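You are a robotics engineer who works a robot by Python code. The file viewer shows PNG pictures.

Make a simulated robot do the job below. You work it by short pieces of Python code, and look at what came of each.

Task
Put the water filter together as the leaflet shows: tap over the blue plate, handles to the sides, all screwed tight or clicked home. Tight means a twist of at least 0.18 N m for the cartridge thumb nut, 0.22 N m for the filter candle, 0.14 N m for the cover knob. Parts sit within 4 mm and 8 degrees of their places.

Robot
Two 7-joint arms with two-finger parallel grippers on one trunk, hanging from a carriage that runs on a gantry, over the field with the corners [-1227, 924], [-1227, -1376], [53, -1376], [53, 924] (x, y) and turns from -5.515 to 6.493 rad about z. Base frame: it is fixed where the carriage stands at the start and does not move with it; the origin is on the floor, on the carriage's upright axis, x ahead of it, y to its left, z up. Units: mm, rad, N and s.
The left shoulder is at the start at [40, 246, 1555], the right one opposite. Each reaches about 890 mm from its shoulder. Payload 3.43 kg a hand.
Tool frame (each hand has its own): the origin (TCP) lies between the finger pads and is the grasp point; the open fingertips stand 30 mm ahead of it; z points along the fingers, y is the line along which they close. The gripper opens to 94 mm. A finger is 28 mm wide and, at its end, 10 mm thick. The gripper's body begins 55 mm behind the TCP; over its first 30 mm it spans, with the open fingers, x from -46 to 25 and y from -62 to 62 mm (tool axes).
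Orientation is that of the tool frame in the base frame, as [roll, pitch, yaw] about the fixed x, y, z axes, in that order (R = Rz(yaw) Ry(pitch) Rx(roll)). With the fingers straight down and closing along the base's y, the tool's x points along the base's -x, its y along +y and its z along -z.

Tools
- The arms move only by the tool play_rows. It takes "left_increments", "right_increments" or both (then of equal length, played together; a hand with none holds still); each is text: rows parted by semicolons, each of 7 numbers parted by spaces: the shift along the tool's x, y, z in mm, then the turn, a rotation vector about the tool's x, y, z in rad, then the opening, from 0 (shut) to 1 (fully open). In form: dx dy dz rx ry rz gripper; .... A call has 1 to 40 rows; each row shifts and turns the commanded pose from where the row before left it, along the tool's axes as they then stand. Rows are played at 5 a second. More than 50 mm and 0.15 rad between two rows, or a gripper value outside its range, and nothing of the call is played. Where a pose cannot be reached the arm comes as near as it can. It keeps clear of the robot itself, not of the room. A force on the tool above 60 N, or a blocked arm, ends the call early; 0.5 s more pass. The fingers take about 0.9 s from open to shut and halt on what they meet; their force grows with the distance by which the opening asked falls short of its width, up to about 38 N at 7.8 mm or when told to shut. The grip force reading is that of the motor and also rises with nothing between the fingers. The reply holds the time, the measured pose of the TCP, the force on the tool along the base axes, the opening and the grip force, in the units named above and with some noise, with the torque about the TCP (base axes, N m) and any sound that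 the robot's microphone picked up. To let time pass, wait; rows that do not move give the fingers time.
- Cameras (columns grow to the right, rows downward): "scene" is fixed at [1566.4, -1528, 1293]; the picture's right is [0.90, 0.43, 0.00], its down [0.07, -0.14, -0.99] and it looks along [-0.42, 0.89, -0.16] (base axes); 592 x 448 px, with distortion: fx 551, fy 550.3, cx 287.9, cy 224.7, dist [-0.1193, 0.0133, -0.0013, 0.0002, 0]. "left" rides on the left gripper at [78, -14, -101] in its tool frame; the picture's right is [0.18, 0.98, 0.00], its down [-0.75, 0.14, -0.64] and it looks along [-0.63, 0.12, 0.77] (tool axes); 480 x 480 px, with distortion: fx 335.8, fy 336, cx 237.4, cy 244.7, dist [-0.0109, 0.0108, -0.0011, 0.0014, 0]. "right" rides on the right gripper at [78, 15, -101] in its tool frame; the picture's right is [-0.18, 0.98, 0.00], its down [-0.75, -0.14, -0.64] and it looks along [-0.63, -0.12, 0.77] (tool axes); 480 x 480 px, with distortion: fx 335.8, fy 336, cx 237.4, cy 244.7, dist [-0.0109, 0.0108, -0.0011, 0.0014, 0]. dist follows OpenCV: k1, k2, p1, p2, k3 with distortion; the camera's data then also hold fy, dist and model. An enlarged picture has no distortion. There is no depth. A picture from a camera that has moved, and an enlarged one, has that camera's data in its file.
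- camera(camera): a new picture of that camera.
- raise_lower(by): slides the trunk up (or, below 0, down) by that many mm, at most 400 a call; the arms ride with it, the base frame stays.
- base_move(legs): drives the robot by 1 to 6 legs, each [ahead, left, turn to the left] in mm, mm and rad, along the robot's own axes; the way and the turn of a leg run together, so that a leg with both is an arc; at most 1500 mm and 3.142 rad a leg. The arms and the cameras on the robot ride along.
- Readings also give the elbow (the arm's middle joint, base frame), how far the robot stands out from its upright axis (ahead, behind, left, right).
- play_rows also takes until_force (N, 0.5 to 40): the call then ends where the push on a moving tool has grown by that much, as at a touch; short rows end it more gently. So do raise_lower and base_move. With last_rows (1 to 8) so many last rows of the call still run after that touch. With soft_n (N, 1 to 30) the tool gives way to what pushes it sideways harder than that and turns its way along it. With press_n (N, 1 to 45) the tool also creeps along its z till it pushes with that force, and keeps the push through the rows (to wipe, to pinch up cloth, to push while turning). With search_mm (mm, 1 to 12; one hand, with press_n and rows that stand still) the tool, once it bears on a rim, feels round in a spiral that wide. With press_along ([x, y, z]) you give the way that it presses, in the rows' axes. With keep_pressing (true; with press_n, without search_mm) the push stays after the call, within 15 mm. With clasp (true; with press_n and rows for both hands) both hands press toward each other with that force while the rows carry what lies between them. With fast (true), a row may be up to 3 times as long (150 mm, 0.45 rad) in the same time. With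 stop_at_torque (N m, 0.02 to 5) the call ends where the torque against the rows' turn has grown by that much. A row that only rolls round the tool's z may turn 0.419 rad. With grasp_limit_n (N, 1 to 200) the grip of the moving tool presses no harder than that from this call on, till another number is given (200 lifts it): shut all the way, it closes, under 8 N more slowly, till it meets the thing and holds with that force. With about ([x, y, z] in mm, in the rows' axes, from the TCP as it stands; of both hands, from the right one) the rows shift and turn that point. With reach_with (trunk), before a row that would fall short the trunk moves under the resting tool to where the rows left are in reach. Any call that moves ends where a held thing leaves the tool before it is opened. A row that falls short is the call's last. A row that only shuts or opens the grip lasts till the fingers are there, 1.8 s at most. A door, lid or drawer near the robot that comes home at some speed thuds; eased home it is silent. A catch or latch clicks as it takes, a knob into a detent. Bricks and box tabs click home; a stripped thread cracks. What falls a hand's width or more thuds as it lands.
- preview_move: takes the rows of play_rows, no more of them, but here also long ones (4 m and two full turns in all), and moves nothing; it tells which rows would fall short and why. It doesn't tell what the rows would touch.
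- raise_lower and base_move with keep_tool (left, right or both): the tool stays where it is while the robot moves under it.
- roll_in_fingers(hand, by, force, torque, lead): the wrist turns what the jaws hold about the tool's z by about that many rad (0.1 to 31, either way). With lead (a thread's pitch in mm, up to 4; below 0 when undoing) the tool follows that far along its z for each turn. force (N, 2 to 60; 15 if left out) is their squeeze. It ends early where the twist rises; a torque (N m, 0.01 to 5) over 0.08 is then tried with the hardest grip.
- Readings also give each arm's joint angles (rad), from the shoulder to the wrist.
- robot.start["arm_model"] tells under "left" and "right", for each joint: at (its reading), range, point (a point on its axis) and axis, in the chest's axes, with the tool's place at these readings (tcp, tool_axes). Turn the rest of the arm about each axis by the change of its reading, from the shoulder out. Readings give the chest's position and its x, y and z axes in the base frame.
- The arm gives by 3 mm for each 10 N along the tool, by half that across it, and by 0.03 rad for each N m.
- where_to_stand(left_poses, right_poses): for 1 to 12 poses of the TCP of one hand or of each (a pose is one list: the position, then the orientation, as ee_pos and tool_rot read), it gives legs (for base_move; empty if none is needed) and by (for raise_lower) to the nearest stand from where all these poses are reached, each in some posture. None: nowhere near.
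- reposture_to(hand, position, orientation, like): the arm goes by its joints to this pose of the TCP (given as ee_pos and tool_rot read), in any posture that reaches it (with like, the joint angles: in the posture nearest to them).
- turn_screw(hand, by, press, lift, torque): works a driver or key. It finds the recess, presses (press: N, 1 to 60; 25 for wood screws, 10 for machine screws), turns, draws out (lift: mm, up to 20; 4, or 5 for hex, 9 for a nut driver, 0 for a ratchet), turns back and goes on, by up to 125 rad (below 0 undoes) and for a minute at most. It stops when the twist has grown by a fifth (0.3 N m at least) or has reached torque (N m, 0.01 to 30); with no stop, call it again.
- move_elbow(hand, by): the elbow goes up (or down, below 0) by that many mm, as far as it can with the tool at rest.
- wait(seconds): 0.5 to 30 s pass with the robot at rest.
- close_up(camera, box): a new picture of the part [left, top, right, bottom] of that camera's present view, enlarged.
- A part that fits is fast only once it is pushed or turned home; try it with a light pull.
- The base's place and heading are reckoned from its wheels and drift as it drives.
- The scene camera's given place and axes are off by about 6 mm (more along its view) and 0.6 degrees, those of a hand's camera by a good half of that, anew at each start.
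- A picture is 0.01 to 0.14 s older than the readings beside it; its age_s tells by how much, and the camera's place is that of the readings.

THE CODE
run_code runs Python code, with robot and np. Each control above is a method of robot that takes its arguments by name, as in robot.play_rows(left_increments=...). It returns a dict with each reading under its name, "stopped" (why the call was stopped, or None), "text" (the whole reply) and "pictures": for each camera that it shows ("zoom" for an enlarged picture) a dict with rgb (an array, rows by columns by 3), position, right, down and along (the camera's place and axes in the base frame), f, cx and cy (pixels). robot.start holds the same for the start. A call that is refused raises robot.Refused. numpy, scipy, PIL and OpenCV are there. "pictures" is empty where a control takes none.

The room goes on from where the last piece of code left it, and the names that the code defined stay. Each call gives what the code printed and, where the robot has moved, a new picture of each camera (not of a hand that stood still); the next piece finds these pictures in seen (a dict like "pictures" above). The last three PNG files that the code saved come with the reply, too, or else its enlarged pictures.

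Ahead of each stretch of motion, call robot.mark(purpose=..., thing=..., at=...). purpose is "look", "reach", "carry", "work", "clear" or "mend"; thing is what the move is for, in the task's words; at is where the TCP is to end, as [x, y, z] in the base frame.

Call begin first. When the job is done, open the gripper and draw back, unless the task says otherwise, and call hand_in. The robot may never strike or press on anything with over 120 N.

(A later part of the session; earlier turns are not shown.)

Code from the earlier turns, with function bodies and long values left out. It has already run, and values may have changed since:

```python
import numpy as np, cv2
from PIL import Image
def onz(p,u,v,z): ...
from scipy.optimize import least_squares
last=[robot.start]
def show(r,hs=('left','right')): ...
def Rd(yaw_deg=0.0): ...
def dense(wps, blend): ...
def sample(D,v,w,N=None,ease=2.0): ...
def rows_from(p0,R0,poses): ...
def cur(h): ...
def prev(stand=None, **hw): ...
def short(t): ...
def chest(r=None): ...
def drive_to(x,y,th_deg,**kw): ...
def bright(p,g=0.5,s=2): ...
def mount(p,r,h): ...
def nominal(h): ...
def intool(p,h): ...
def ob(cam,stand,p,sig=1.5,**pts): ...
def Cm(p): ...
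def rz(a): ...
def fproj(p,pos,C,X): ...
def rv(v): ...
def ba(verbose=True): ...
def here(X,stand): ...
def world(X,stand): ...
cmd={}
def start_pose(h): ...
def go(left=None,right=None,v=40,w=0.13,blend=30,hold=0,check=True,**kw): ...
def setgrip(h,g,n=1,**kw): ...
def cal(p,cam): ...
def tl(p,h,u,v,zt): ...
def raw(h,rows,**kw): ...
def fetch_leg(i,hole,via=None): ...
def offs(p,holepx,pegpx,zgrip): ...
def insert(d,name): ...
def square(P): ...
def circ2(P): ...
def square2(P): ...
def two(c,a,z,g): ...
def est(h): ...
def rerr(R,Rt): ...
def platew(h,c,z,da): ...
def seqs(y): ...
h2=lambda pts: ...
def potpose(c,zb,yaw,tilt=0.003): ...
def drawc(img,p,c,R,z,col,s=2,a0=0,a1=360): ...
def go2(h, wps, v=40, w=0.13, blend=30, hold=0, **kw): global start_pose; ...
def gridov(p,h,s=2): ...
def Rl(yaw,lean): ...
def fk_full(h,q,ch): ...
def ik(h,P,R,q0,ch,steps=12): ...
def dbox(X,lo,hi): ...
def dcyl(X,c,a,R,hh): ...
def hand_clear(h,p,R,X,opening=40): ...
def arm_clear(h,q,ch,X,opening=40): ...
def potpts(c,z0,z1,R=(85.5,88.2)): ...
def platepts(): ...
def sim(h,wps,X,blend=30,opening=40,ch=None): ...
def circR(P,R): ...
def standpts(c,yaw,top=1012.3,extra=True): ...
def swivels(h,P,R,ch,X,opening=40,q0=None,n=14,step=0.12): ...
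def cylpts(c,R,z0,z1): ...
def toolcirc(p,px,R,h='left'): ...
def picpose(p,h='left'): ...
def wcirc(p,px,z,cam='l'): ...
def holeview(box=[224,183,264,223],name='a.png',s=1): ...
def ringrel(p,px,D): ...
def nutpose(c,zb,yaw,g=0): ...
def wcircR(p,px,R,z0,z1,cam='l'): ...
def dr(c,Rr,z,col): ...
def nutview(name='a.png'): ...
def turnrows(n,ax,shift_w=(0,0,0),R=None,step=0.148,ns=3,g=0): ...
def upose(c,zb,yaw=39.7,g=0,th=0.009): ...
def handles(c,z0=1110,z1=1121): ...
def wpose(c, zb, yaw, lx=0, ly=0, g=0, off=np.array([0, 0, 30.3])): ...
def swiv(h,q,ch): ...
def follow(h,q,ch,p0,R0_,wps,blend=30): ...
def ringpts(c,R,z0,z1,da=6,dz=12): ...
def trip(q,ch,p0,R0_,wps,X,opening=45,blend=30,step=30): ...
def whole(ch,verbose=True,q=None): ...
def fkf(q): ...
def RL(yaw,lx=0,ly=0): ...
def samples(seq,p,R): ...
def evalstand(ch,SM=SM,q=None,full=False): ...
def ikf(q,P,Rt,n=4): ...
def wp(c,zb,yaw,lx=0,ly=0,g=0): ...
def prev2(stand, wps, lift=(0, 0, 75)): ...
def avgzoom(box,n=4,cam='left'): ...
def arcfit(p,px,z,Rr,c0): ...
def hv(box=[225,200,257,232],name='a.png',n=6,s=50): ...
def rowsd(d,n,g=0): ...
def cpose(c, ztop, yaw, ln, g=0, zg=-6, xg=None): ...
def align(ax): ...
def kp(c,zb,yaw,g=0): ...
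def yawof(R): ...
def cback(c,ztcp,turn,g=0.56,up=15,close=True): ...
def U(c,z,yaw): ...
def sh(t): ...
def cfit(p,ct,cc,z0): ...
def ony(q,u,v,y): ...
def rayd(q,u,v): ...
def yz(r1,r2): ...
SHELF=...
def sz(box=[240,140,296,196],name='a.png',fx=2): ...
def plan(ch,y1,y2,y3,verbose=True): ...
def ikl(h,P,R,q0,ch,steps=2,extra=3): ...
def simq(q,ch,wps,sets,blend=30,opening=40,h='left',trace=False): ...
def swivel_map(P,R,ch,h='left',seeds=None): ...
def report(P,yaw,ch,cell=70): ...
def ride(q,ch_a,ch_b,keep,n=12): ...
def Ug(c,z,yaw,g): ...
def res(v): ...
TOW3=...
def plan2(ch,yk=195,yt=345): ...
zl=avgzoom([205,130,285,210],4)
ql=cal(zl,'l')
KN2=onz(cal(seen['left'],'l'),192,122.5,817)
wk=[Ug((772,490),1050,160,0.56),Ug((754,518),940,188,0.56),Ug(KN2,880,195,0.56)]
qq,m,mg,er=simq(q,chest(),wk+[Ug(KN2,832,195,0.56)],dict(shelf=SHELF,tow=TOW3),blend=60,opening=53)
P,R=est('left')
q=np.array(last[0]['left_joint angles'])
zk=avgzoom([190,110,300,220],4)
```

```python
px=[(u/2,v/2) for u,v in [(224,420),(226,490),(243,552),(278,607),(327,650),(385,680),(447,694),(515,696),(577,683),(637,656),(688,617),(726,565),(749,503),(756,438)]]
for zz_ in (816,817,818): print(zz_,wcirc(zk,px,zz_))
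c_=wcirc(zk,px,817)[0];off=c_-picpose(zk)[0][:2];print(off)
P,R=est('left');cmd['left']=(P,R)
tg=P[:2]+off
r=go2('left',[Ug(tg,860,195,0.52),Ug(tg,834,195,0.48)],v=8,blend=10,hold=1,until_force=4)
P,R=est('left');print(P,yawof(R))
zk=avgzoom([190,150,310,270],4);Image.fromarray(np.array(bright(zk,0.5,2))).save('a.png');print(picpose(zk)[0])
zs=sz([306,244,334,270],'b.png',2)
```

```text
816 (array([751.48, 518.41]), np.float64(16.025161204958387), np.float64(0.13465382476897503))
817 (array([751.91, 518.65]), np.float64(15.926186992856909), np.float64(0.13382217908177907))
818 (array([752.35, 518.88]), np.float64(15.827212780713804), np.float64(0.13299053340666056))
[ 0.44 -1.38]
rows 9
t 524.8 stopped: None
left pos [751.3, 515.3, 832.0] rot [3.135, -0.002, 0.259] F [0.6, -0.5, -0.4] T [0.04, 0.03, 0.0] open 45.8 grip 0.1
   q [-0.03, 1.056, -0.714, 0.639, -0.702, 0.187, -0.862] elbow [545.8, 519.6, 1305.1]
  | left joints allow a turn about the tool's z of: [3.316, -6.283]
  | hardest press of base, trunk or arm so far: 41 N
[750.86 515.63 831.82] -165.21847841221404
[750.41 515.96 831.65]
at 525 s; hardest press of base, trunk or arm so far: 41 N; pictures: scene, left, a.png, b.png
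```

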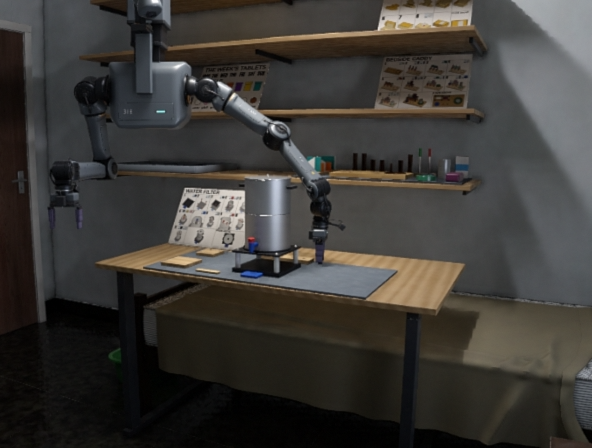

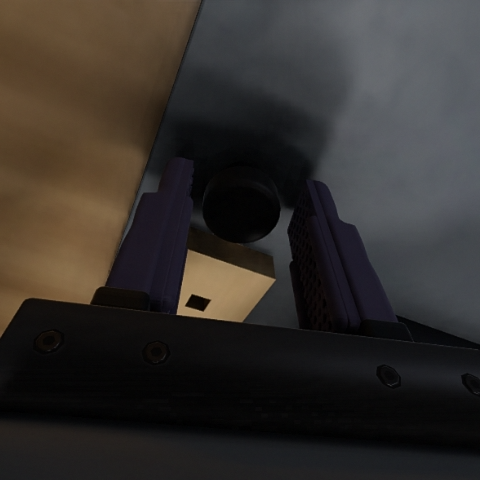

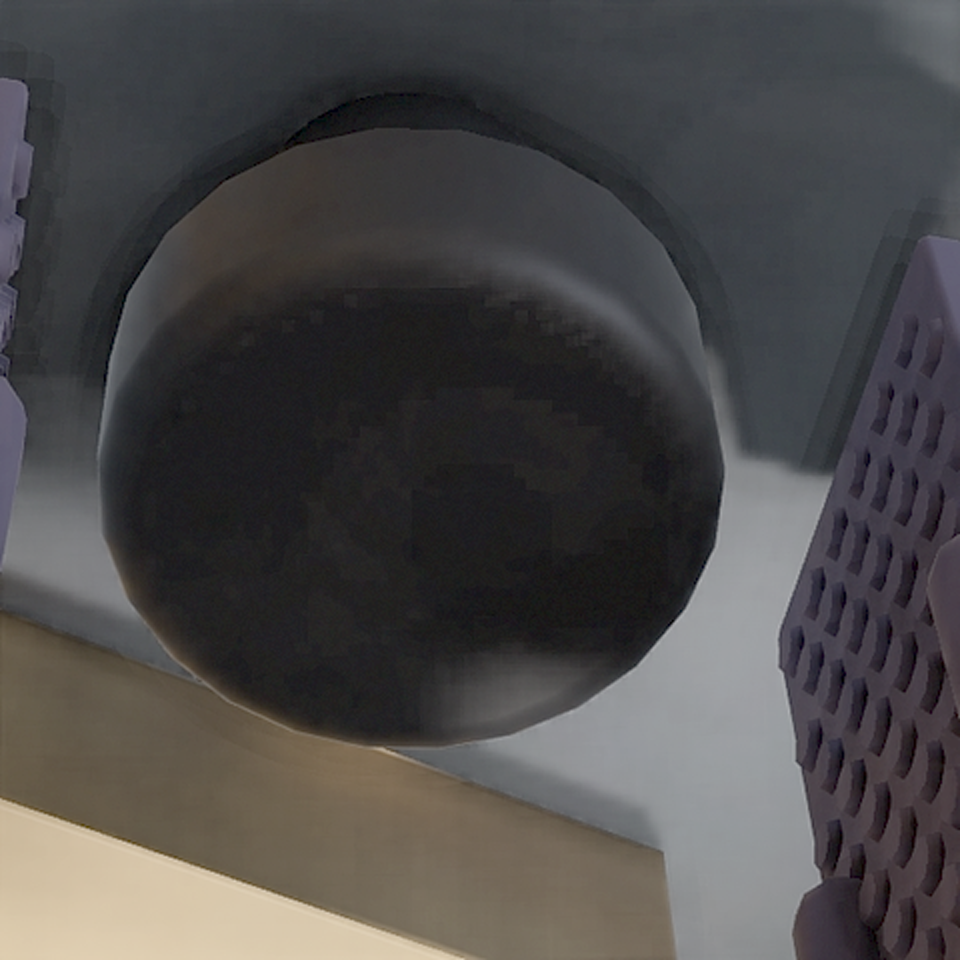

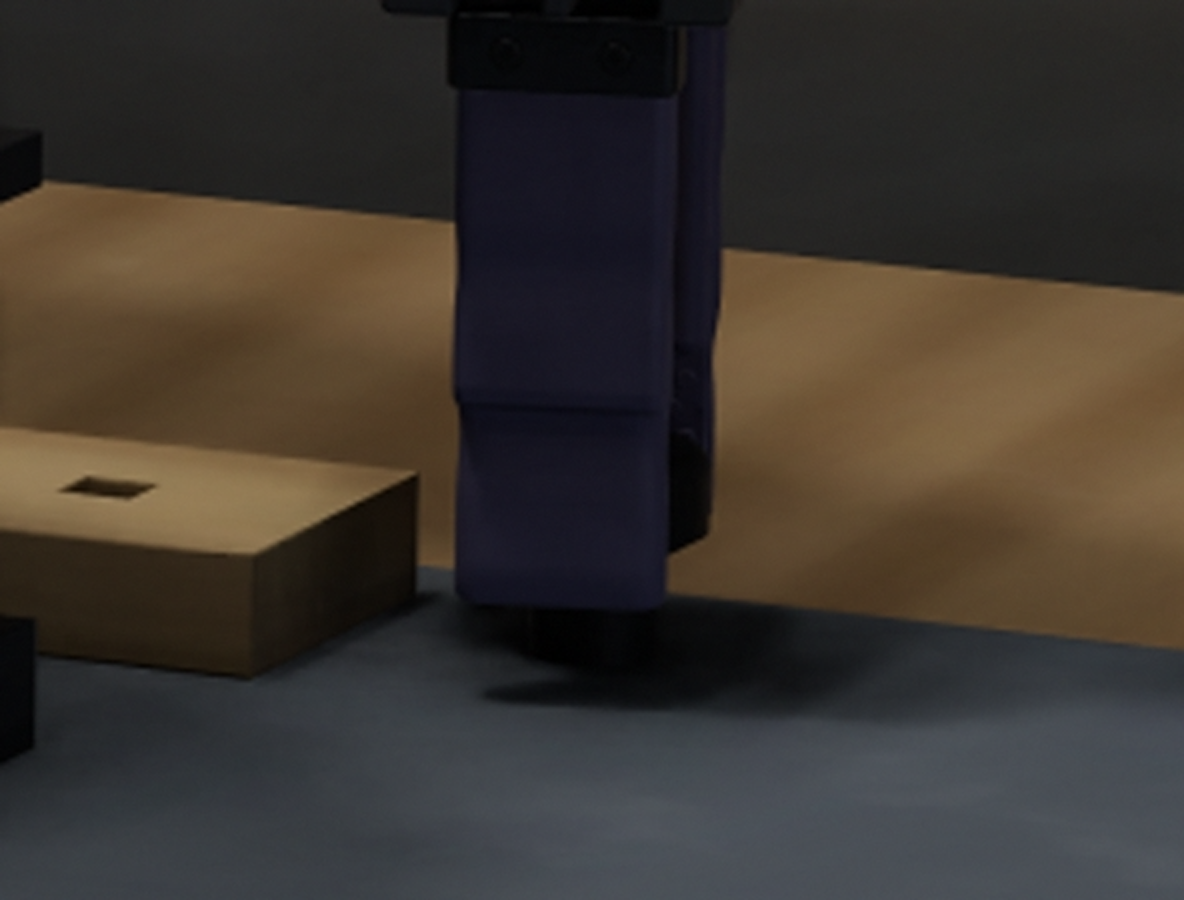

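```python
px=[(u/2,v/2) for u,v in [(99,455),(104,530),(128,603),(170,657),(225,700),(290,730),(365,745),(440,745),(510,734),(575,708),(635,668),(683,615),(713,550),(724,475)]]
c3,e_=toolcirc(zk,px,15.93);print(c3,e_)
r=raw('left','%.2f %.2f 0 0 0 0 0.42;0 0 0 0 0 0 0;0 0 0 0 0 0 0'%(np.clip(c3[0],-3,3),np.clip(c3[1],-3,3)),grasp_limit_n=20)
P,R=est('left');print(P,yawof(R),R[:,2])
zk=avgzoom([190,150,310,270],4);Image.fromarray(np.array(bright(zk,0.5,2))).save('a.png');print(picpose(zk)[0])
```

```text
[ 1.01 -1.44 15.99] 0.16579652874076345
t 526.2 stopped: None
left pos [751.2, 518.3, 833.0] rot [3.137, -0.001, 0.259] F [-0.1, -0.1, 0.0] T [0.0, -0.01, -0.01] open 30.4 grip 18.1
   q [-0.026, 1.054, -0.717, 0.632, -0.703, 0.19, -0.867] elbow [549.3, 523.2, 1304.7]
  | left joints allow a turn about the tool's z of: [3.316, -6.283]
  | hardest press of base, trunk or arm so far: 41 N
[751.32 517.17 832.13] -165.12172136974553 [ 0. -0. -1.]
[751.43 516.05 831.26]
at 526 s; hardest press of base, trunk or arm so far: 41 N; pictures: scene, left, a.png
```

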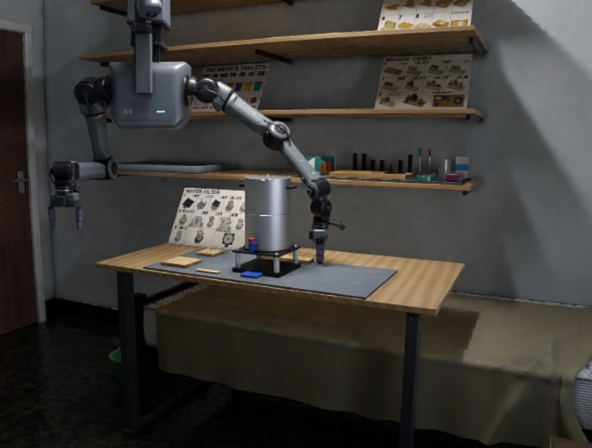

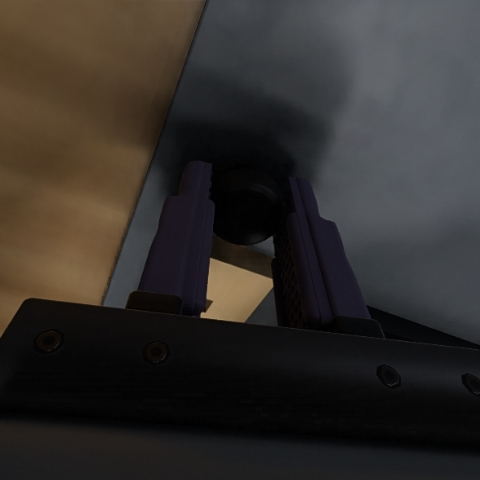

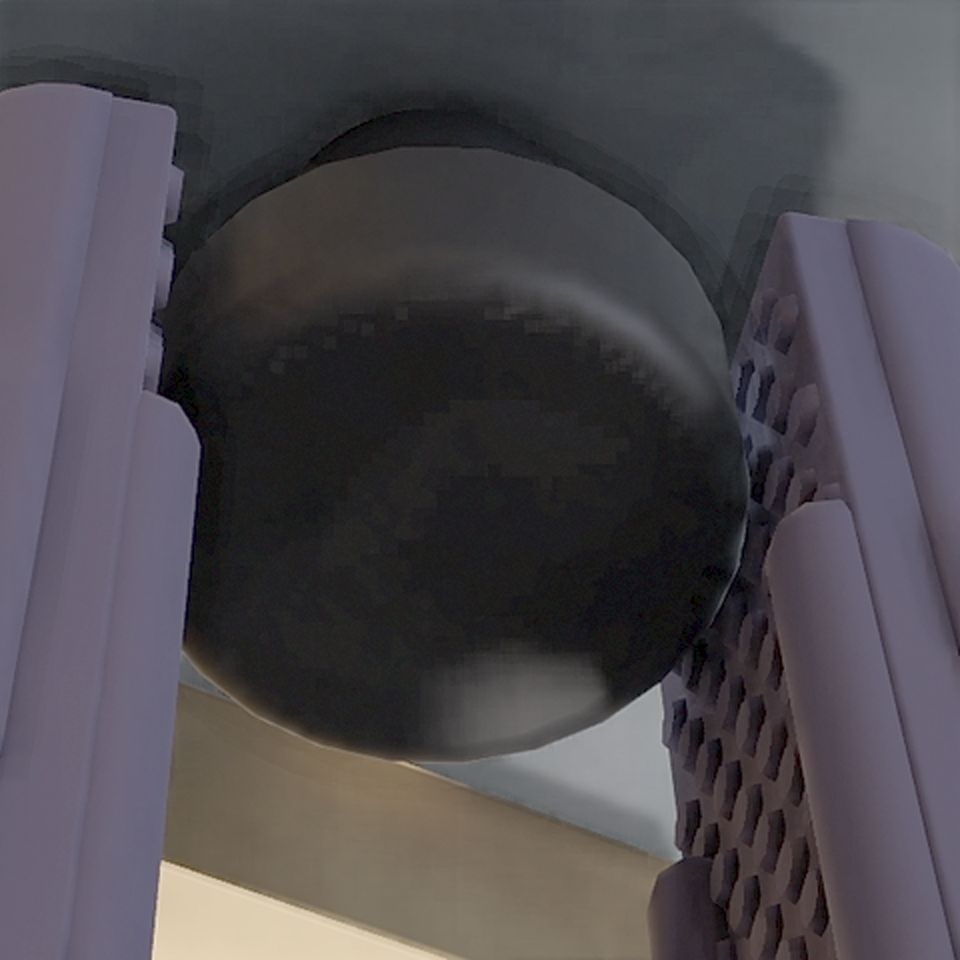

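```python
px=[(u/2,v/2) for u,v in [(183,650),(215,690),(255,718),(320,746),(390,760),(465,761),(535,749),(600,722),(660,682),(707,627),(738,565)]]
c3,e_=toolcirc(zk,px,15.93);print(c3,e_)
P,R=est('left');cmd['left']=(P,R);KR=Rd(yawof(R)).T@R  # tilt of the hand at the grasp
ST=np.array([604.9,330.8])
yt=338
wk=[Ug((753,519),900,197,0),Ug((752,500),1190,270,0),Ug((672,402),1236,318,0),Ug(ST,1228,yt,0)]
q=np.array(last[0]['left_joint angles'])
qq,m,mg,er=simq(q,chest(),wk,dict(shelf=SHELF,tow=TOW3),blend=60,opening=31);print(np.round(qq,2),m,mg,er)
print(sim('left',wk,TOW3,blend=60,opening=31))
Pq=sample(dense([(P,R,0)]+wk,60),10,0.1)
print(min((dcyl(TOW3,p+[0,0,-29],np.array([0,0,1.]),16,15).min(),np.round(p).tolist()) for p,_,_ in Pq))
print(prev(None,left=wk))
qq2,m,mg,er=simq(qq,chest(),[U(ST,1198,yt)]+[U(ST,1198,yt-a) for a in range(40,330,40)],dict(shelf=SHELF,tow=TOW3),blend=1,opening=31);print(np.round(qq2,2),m,mg,er)
```

```text
[-0.85  0.33 17.25] 0.2090164765634981
[-0.08  2.41 -0.67  2.31 -0.51  0.23  2.89] {'shelf': (131, 'elbow', [672, 403, 1229]), 'tow': (59, 'body', [751, 519, 841])} [0.29 0.13 1.44 0.2  0.76 1.56 0.11] 0.0
{'fore': (64.4, [751.0, 517.0, 838.0]), 'elbow': (130.3, [751.0, 517.0, 838.0]), 'j5': (80.6, [751.0, 517.0, 838.0]), 'j6': (88.6, [753.0, 514.0, 973.0]), 'body': (56.7, [751.0, 517.0, 838.0]), 'cam': (171.2, [605.0, 331.0, 1228.0]), 'fing': (46.7, [691.0, 426.0, 1223.0])}
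(np.float64(35.85778581345384), [679.0, 411.0, 1228.0])
every row is in reach
[-0.38  2.57 -0.71  2.3  -0.14  0.18 -2.62] {'shelf': (142, 'elbow', [605, 331, 1219]), 'tow': (105, 'body', [605, 331, 1198])} [0.77 0.   1.86 0.21 0.96 1.8  0.12] 0.0
at 526 s; hardest press of base, trunk or arm so far: 41 N; pictures: scene
```

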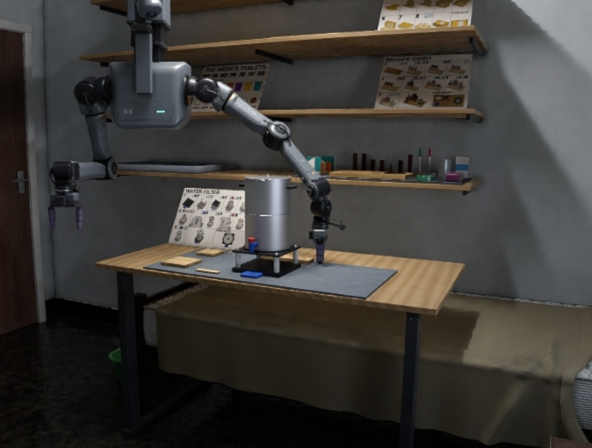

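```python
robot.mark(purpose='carry',thing='cover knob',at=[605,331,1196])
r=go2('left',wk,v=32,w=0.13,blend=60,hold=1)
P,R=est('left');print(P,yawof(R),R[:,2])
zk=avgzoom([200,135,290,225],4);Image.fromarray(np.array(bright(zk,0.6,2))).save('a.png');print(picpose(zk)[0])
zs=sz([254,160,282,184],'b.png',2)
```

```text
rows 25
t 531.3 stopped: None
left pos [608.1, 327.2, 1226.9] rot [3.138, -0.006, 2.757] F [-0.3, 0.5, -0.7] T [-0.01, -0.01, -0.03] open 30.4 grip 18.2
   q [0.052, 2.276, -0.644, 2.295, -0.717, 0.213, 2.852] elbow [531.9, 520.0, 1694.2]
  | left joints allow a turn about the tool's z of: [5.934, -0.175]
  | hardest press of base, trunk or arm so far: 41 N
[ 607.75  326.57 1226.97] -22.061518904654285 [-0.  0. -1.]
[ 607.4   325.93 1227.04]
at 531 s; hardest press of base, trunk or arm so far: 41 N; pictures: scene, left, a.png, b.png
```

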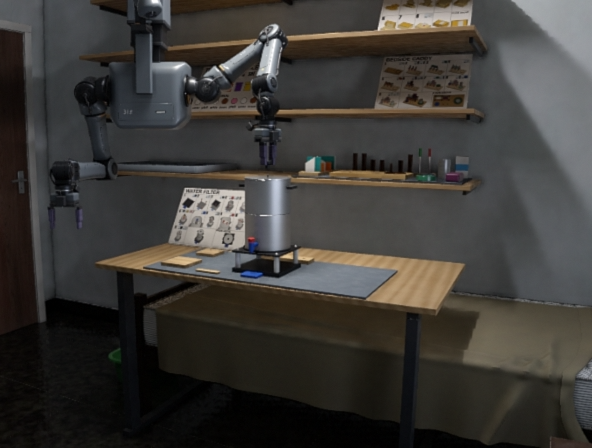

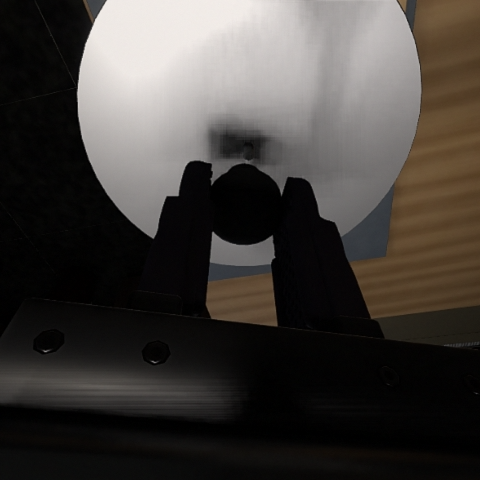

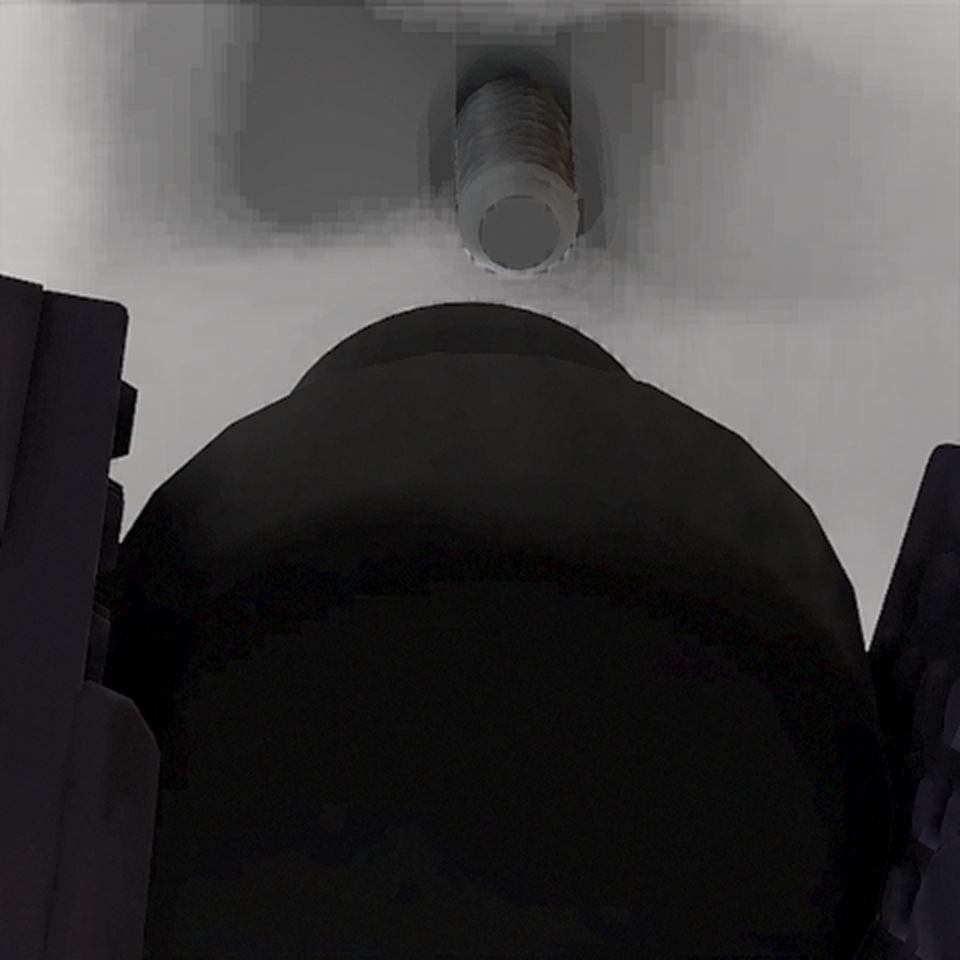

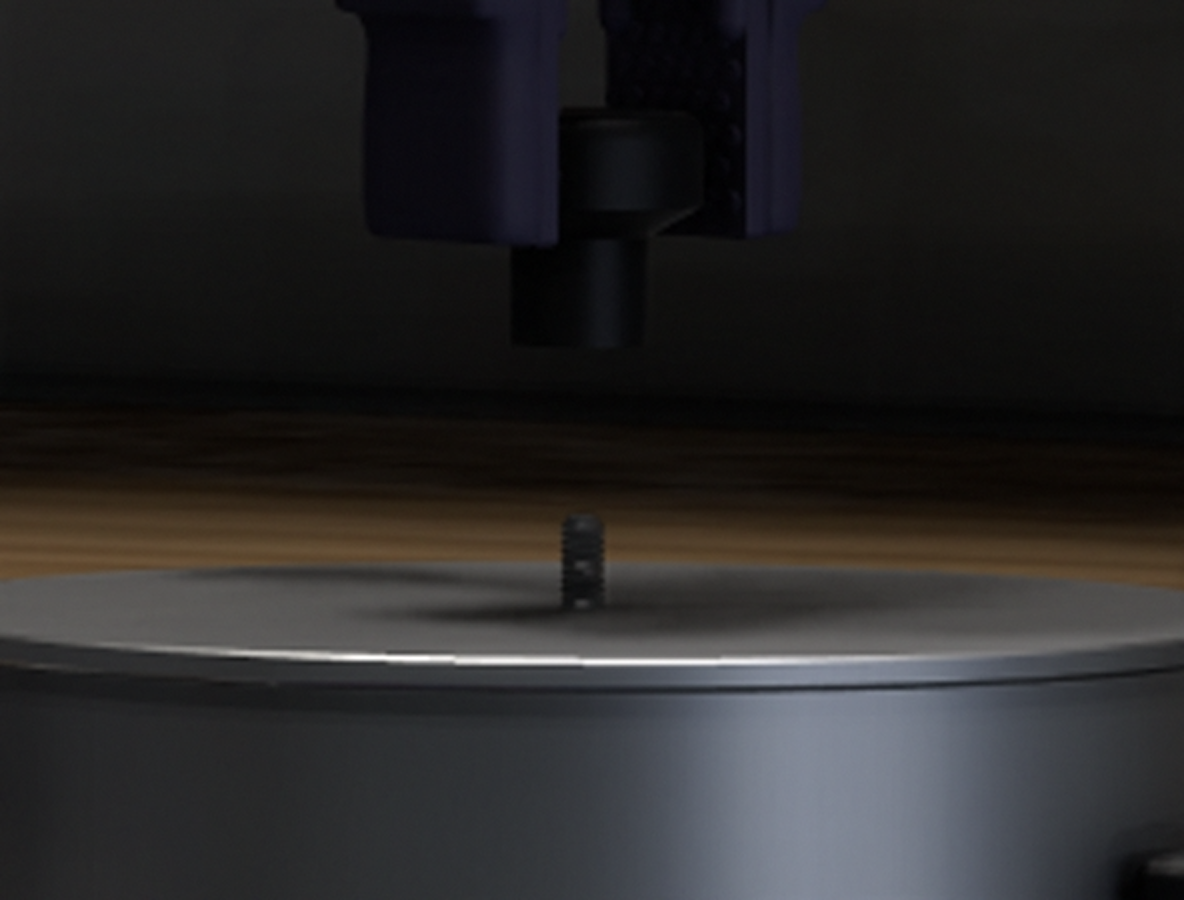

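```python
pxs=[(u/2,v/2) for u,v in [(293,390),(340,342),(400,312),(470,302),(540,312),(600,344),(632,379)]]
X=np.array([tl(zk,'left',u,v,44.3)[:2] for u,v in pxs]);print(circ2(X))
kb=least_squares(lambda c:np.linalg.norm(X-c,axis=1)-8.85,[0,0]).x;print('knob bottom',kb)
s_top=tl(zk,'left',518/2,233/2,66.5);s_base=tl(zk,'left',514/2,132/2,78.5);print(s_top,s_base)
Pp_,Rp_=picpose(zk)
dW=Rp_@(s_top-np.r_[kb,44.3]);print('world delta',dW,'scene right',dW[:2]@[0.9,0.43],'depth',dW[:2]@[-0.43,0.9])
```

```text
(array([ 0.54, -0.03]), np.float64(8.929750425880796), np.float64(0.04517129785496543))
knob bottom [ 0.64 -0.05]
[ 2.54  2.41 66.5 ] [ 2.43  2.5  78.5 ]
world delta [ -0.87   3.09 -22.19] scene right 0.5473244972708429 depth 3.1518714275371624
at 531 s; hardest press of base, trunk or arm so far: 41 N; pictures: none, as the robot has not moved
```

```python
P0,R0c=cmd['left']
r=go2('left',[(P0+[-0.87,3.1,-8],R0c,0),(P0+[-0.87,3.1,-19],R0c,0)],v=4,blend=3,hold=1,until_force=3)
P,R=est('left');print(P,yawof(R),R[:,2])
zk=avgzoom([220,145,270,195],6);Image.fromarray(np.array(bright(zk,0.6,2))).save('a.png');print(picpose(zk)[0])
zs=sz([254,160,282,184],'b.png',2)
```

```text
rows 8
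t 533.1 stopped: None
left pos [606.3, 332.2, 1210.1] rot [3.137, -0.004, 2.765] F [0.0, 0.1, 0.0] T [0.02, 0.01, 0.02] open 30.4 grip 18.2
   q [0.038, 2.239, -0.677, 2.288, -0.703, 0.166, 2.84] elbow [542.5, 521.5, 1682.8]
  | left joints allow a turn about the tool's z of: [5.934, -0.175]
  | hardest press of base, trunk or arm so far: 41 N
[ 606.21  332.72 1209.64] -21.57247547705098 [-0.  0. -1.]
[ 606.13  333.25 1209.19]
at 533 s; hardest press of base, trunk or arm so far: 41 N; pictures: scene, left, a.png, b.png
```

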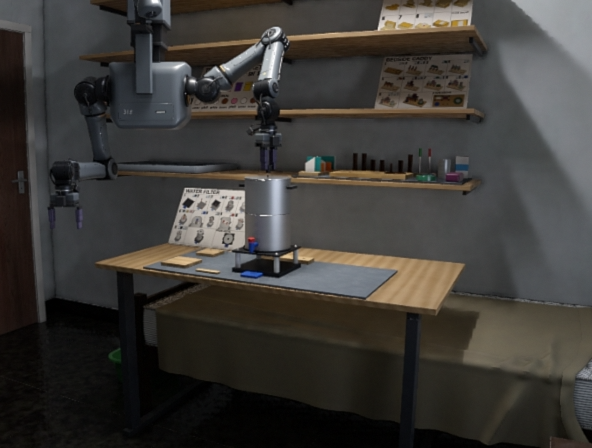

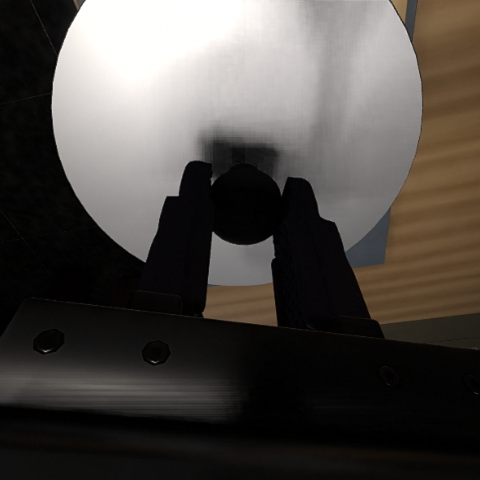

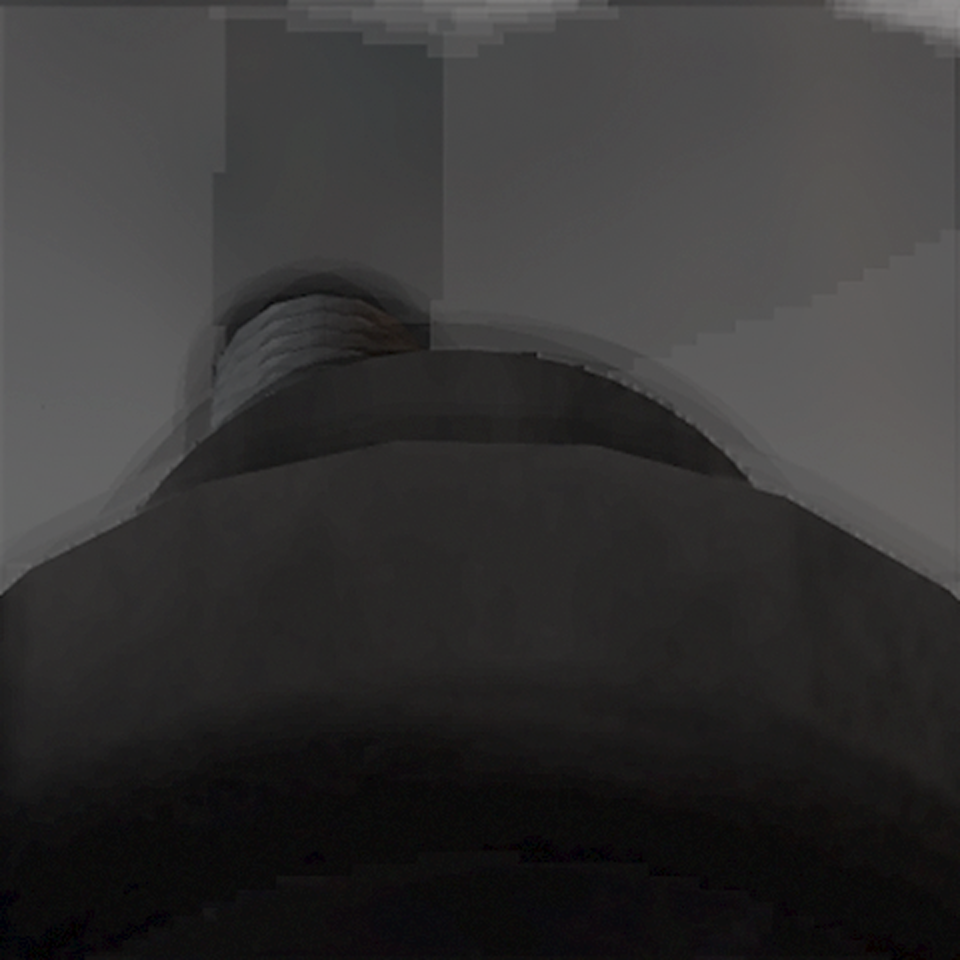

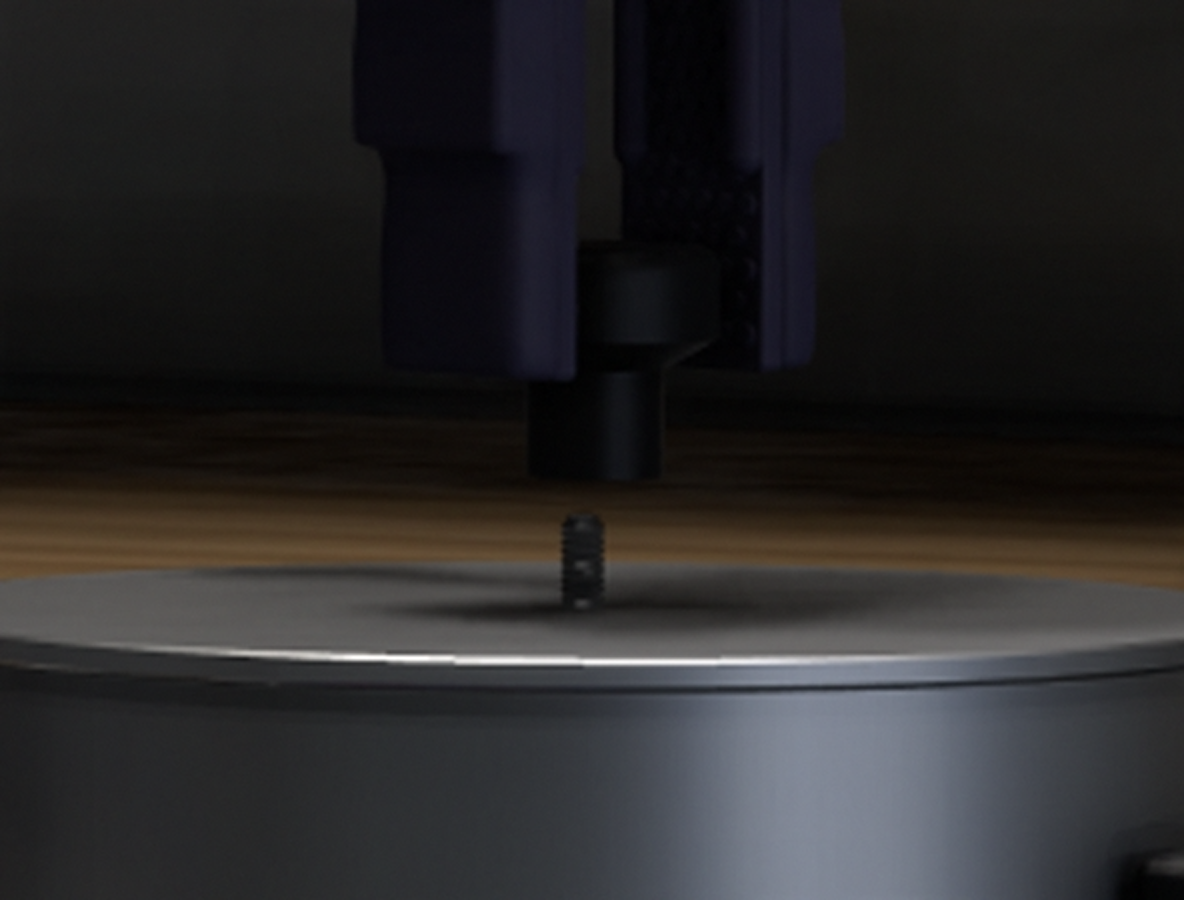

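```python
pxs=[(u/2,v/2) for u,v in [(226,345),(262,311),(318,294),(370,303),(405,328)]]
X=np.array([tl(zk,'left',u,v,61.0)[:2] for u,v in pxs])
sb3=least_squares(lambda c:np.linalg.norm(X-c,axis=1)-3.0,[0,-3]).x;print(sb3,circ2(X))
Pp_,Rp_=picpose(zk)
dW=Rp_@(np.r_[sb3,61]-np.r_[kb,44.3]);print('world delta',dW,'scene right',dW[:2]@[0.9,0.43],'depth',dW[:2]@[-0.43,0.9])
print(cmd['left'][0])
```

```text
[-0.85 -3.16] (array([-0.82, -3.17]), np.float64(2.9751215750195703), np.float64(0.017247954068310367))
world delta [  0.18  -3.39 -16.71] scene right -1.296465731357342 depth -3.1244475862288015
[ 604.03  333.9  1209.  ]
at 533 s; hardest press of base, trunk or arm so far: 41 N; pictures: none, as the robot has not moved
```

```python
def knobcheck(zb=None):
    global zk,zs
    P,R=est('left');print(P,yawof(R),R[:,2])
    zk=avgzoom([220,145,270,195],6);Image.fromarray(np.array(bright(zk,0.55,2))).save('a.png');print(picpose(zk)[0])
    zs=sz([254,160,282,184],'b.png',2)
P0,R0c=cmd['left']
r=go2('left',[(P0+[0,-2.6,-2.3],R0c,0)],v=2,hold=1,until_force=3)
knobcheck()
```

```text
rows 5
t 534.3 stopped: None
left pos [607.1, 331.6, 1207.2] rot [3.137, -0.004, 2.765] F [-0.3, -0.3, 0.4] T [-0.04, -0.03, 0.0] open 30.4 grip 18.8
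   q [0.031, 2.232, -0.668, 2.285, -0.707, 0.162, 2.841] elbow [544.3, 520.2, 1683.8]
  | left joints allow a turn about the tool's z of: [5.934, -0.175]
  | hardest press of base, trunk or arm so far: 41 N
[ 606.91  331.63 1206.95] -21.536139913998216 [-0.    0.01 -1.  ]
[ 606.71  331.66 1206.71]
at 534 s; hardest press of base, trunk or arm so far: 41 N; pictures: scene, a.png, b.png
```

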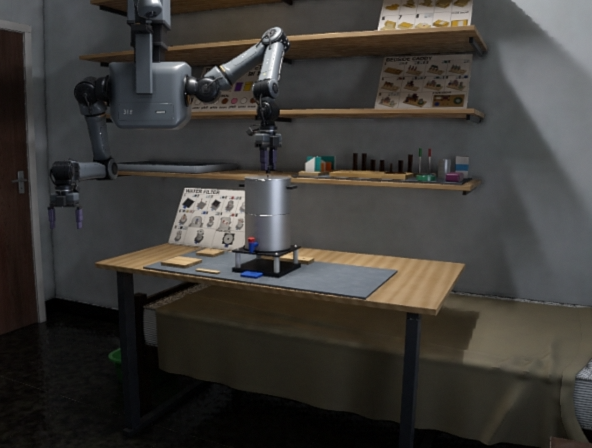

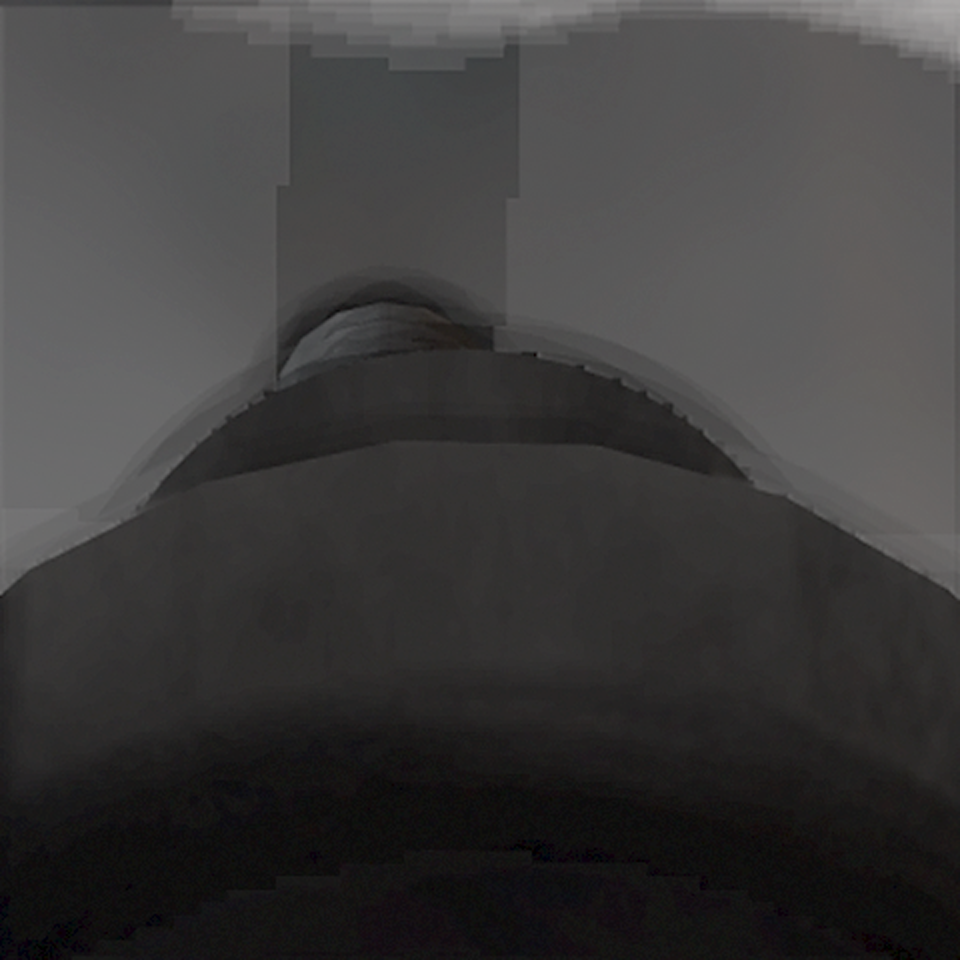

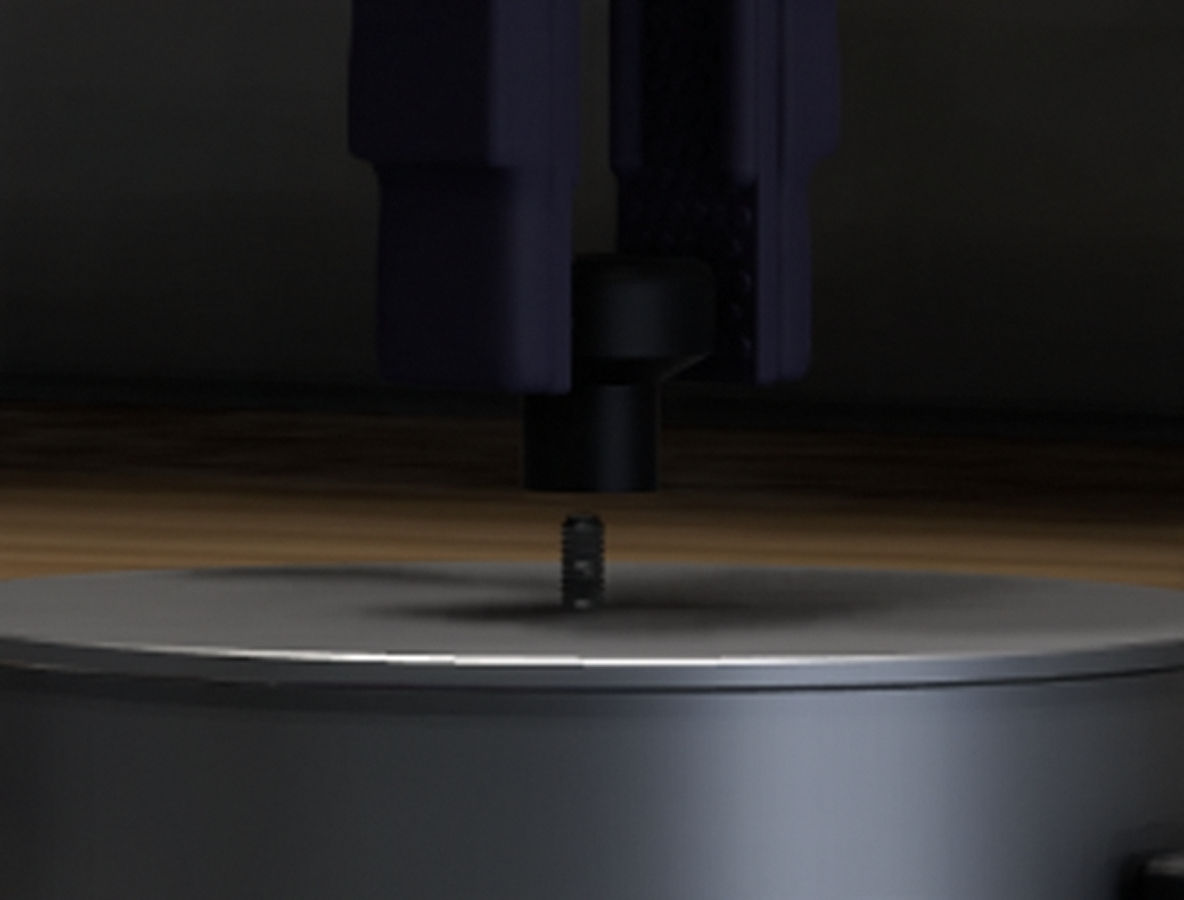

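```python
P0,R0c=cmd['left']
r=go2('left',[(P0+[-0.4,-1.6,-1.0],R0c,0),(P0+[-0.4,-1.6,-15],R0c,0)],v=1.5,blend=0.3,hold=1,until_force=3)
knobcheck()
```

```text
rows 14
t 537.0 stopped: stopped in row 11 (left hand): the force on the tool changed by as much as was asked; the commanded pose now lies on the row's line, as far along as the tool got
left pos [607.2, 329.8, 1196.5] rot [3.138, -0.004, 2.765] F [0.4, 1.3, 1.2] T [-0.03, 0.03, 0.02] open 30.4 grip 18.6
   q [-0.009, 2.206, -0.654, 2.274, -0.698, 0.136, 2.845] elbow [549.3, 512.1, 1675.2]
  | left joints allow a turn about the tool's z of: [5.934, -0.175]
  | hardest press of base, trunk or arm so far: 41 N
  | stopped in row 11 (left hand): the force on the tool changed by as much as was asked; the commanded pose now lies on the row's line, as far along as the tool got
[ 606.45  329.56 1196.62] -21.62242614070459 [-0.    0.01 -1.  ]
[ 605.7   329.33 1196.73]
at 537 s; hardest press of base, trunk or arm so far: 41 N; pictures: scene, left, a.png, b.png
```

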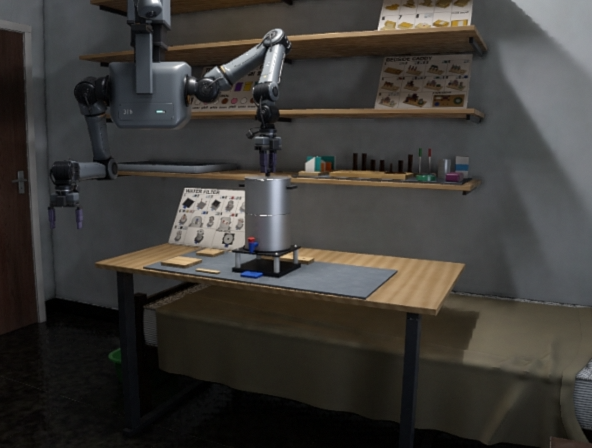

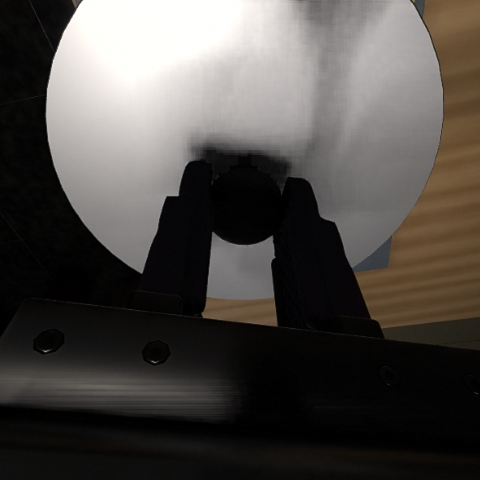

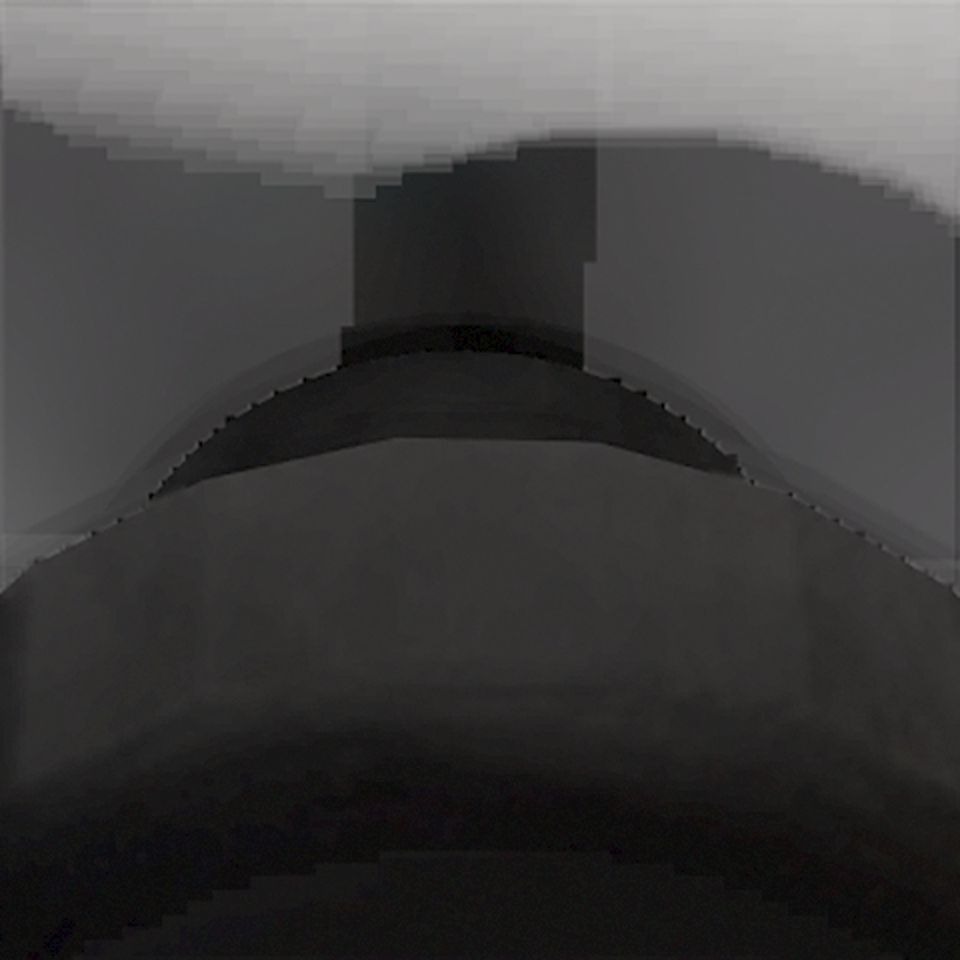

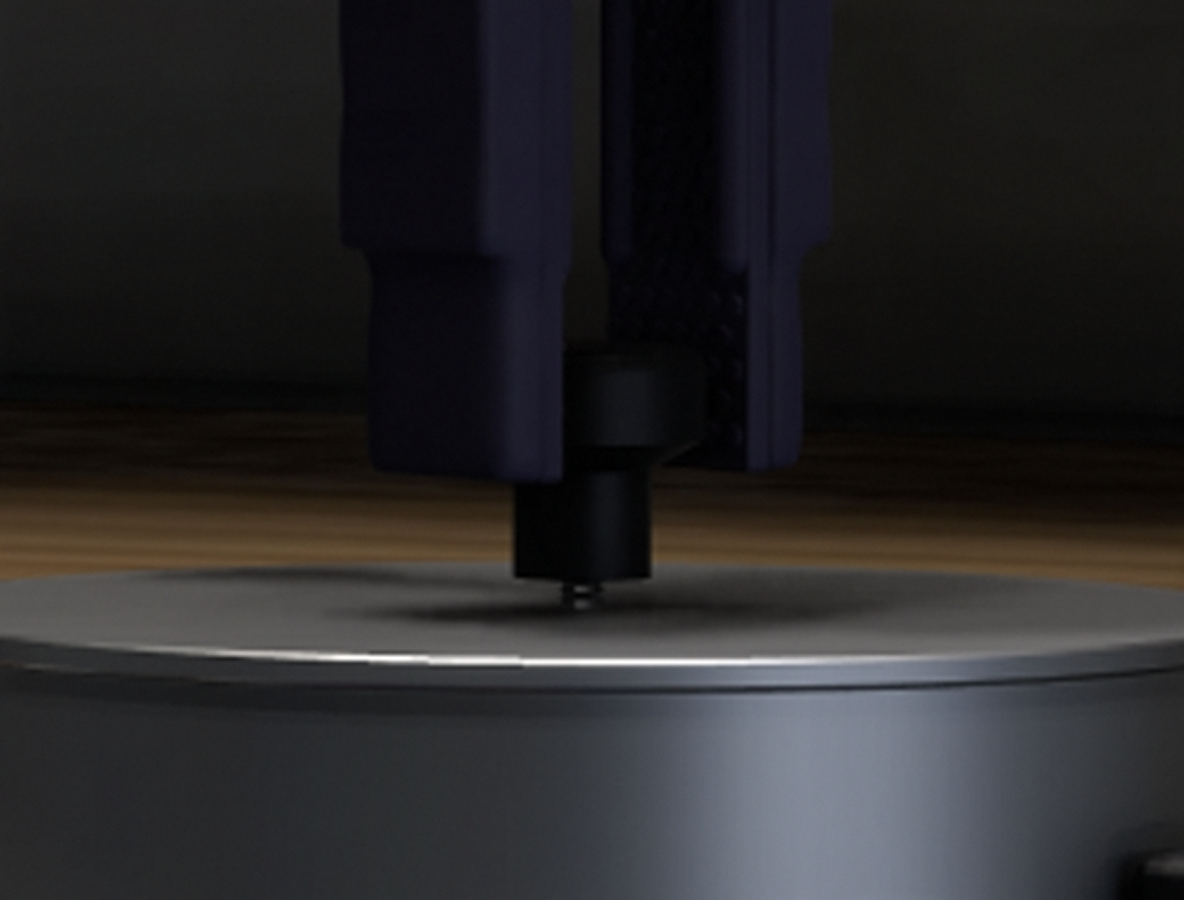

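```python
robot.mark(purpose='work',thing='cover knob',at=[606,329.6,1193])
rows=';'.join(['0 0 0 0 0 0.345 0']*17)
print(robot.preview_move(left_increments=rows)['text'])
r=raw('left',rows,press_n=7,stop_at_torque=0.12)
P,R=est('left');print(P,yawof(R),R[:,2])
zs=sz([240,150,296,196],'a.png',2)
zs=sz([254,160,282,184],'b.png',2)
```

```text
every row is in reach
t 540.9 stopped: None
left pos [606.7, 330.9, 1194.8] rot [3.139, 0.002, -3.107] F [0.7, 4.1, 6.5] T [-0.01, -0.01, 0.05] open 30.4 grip 18.4
   q [-0.368, 2.538, -0.691, 2.29, -0.183, 0.173, -2.902] elbow [526.6, 398.4, 1729.6]
  | left joints allow a turn about the tool's z of: [0.0, -6.109]
  | hardest press of base, trunk or arm so far: 41 N
[ 607.05  330.1  1194.97] 1.9995506499355125 [ 0.  0. -1.]
at 541 s; hardest press of base, trunk or arm so far: 41 N; pictures: scene, left, a.png, b.png
```

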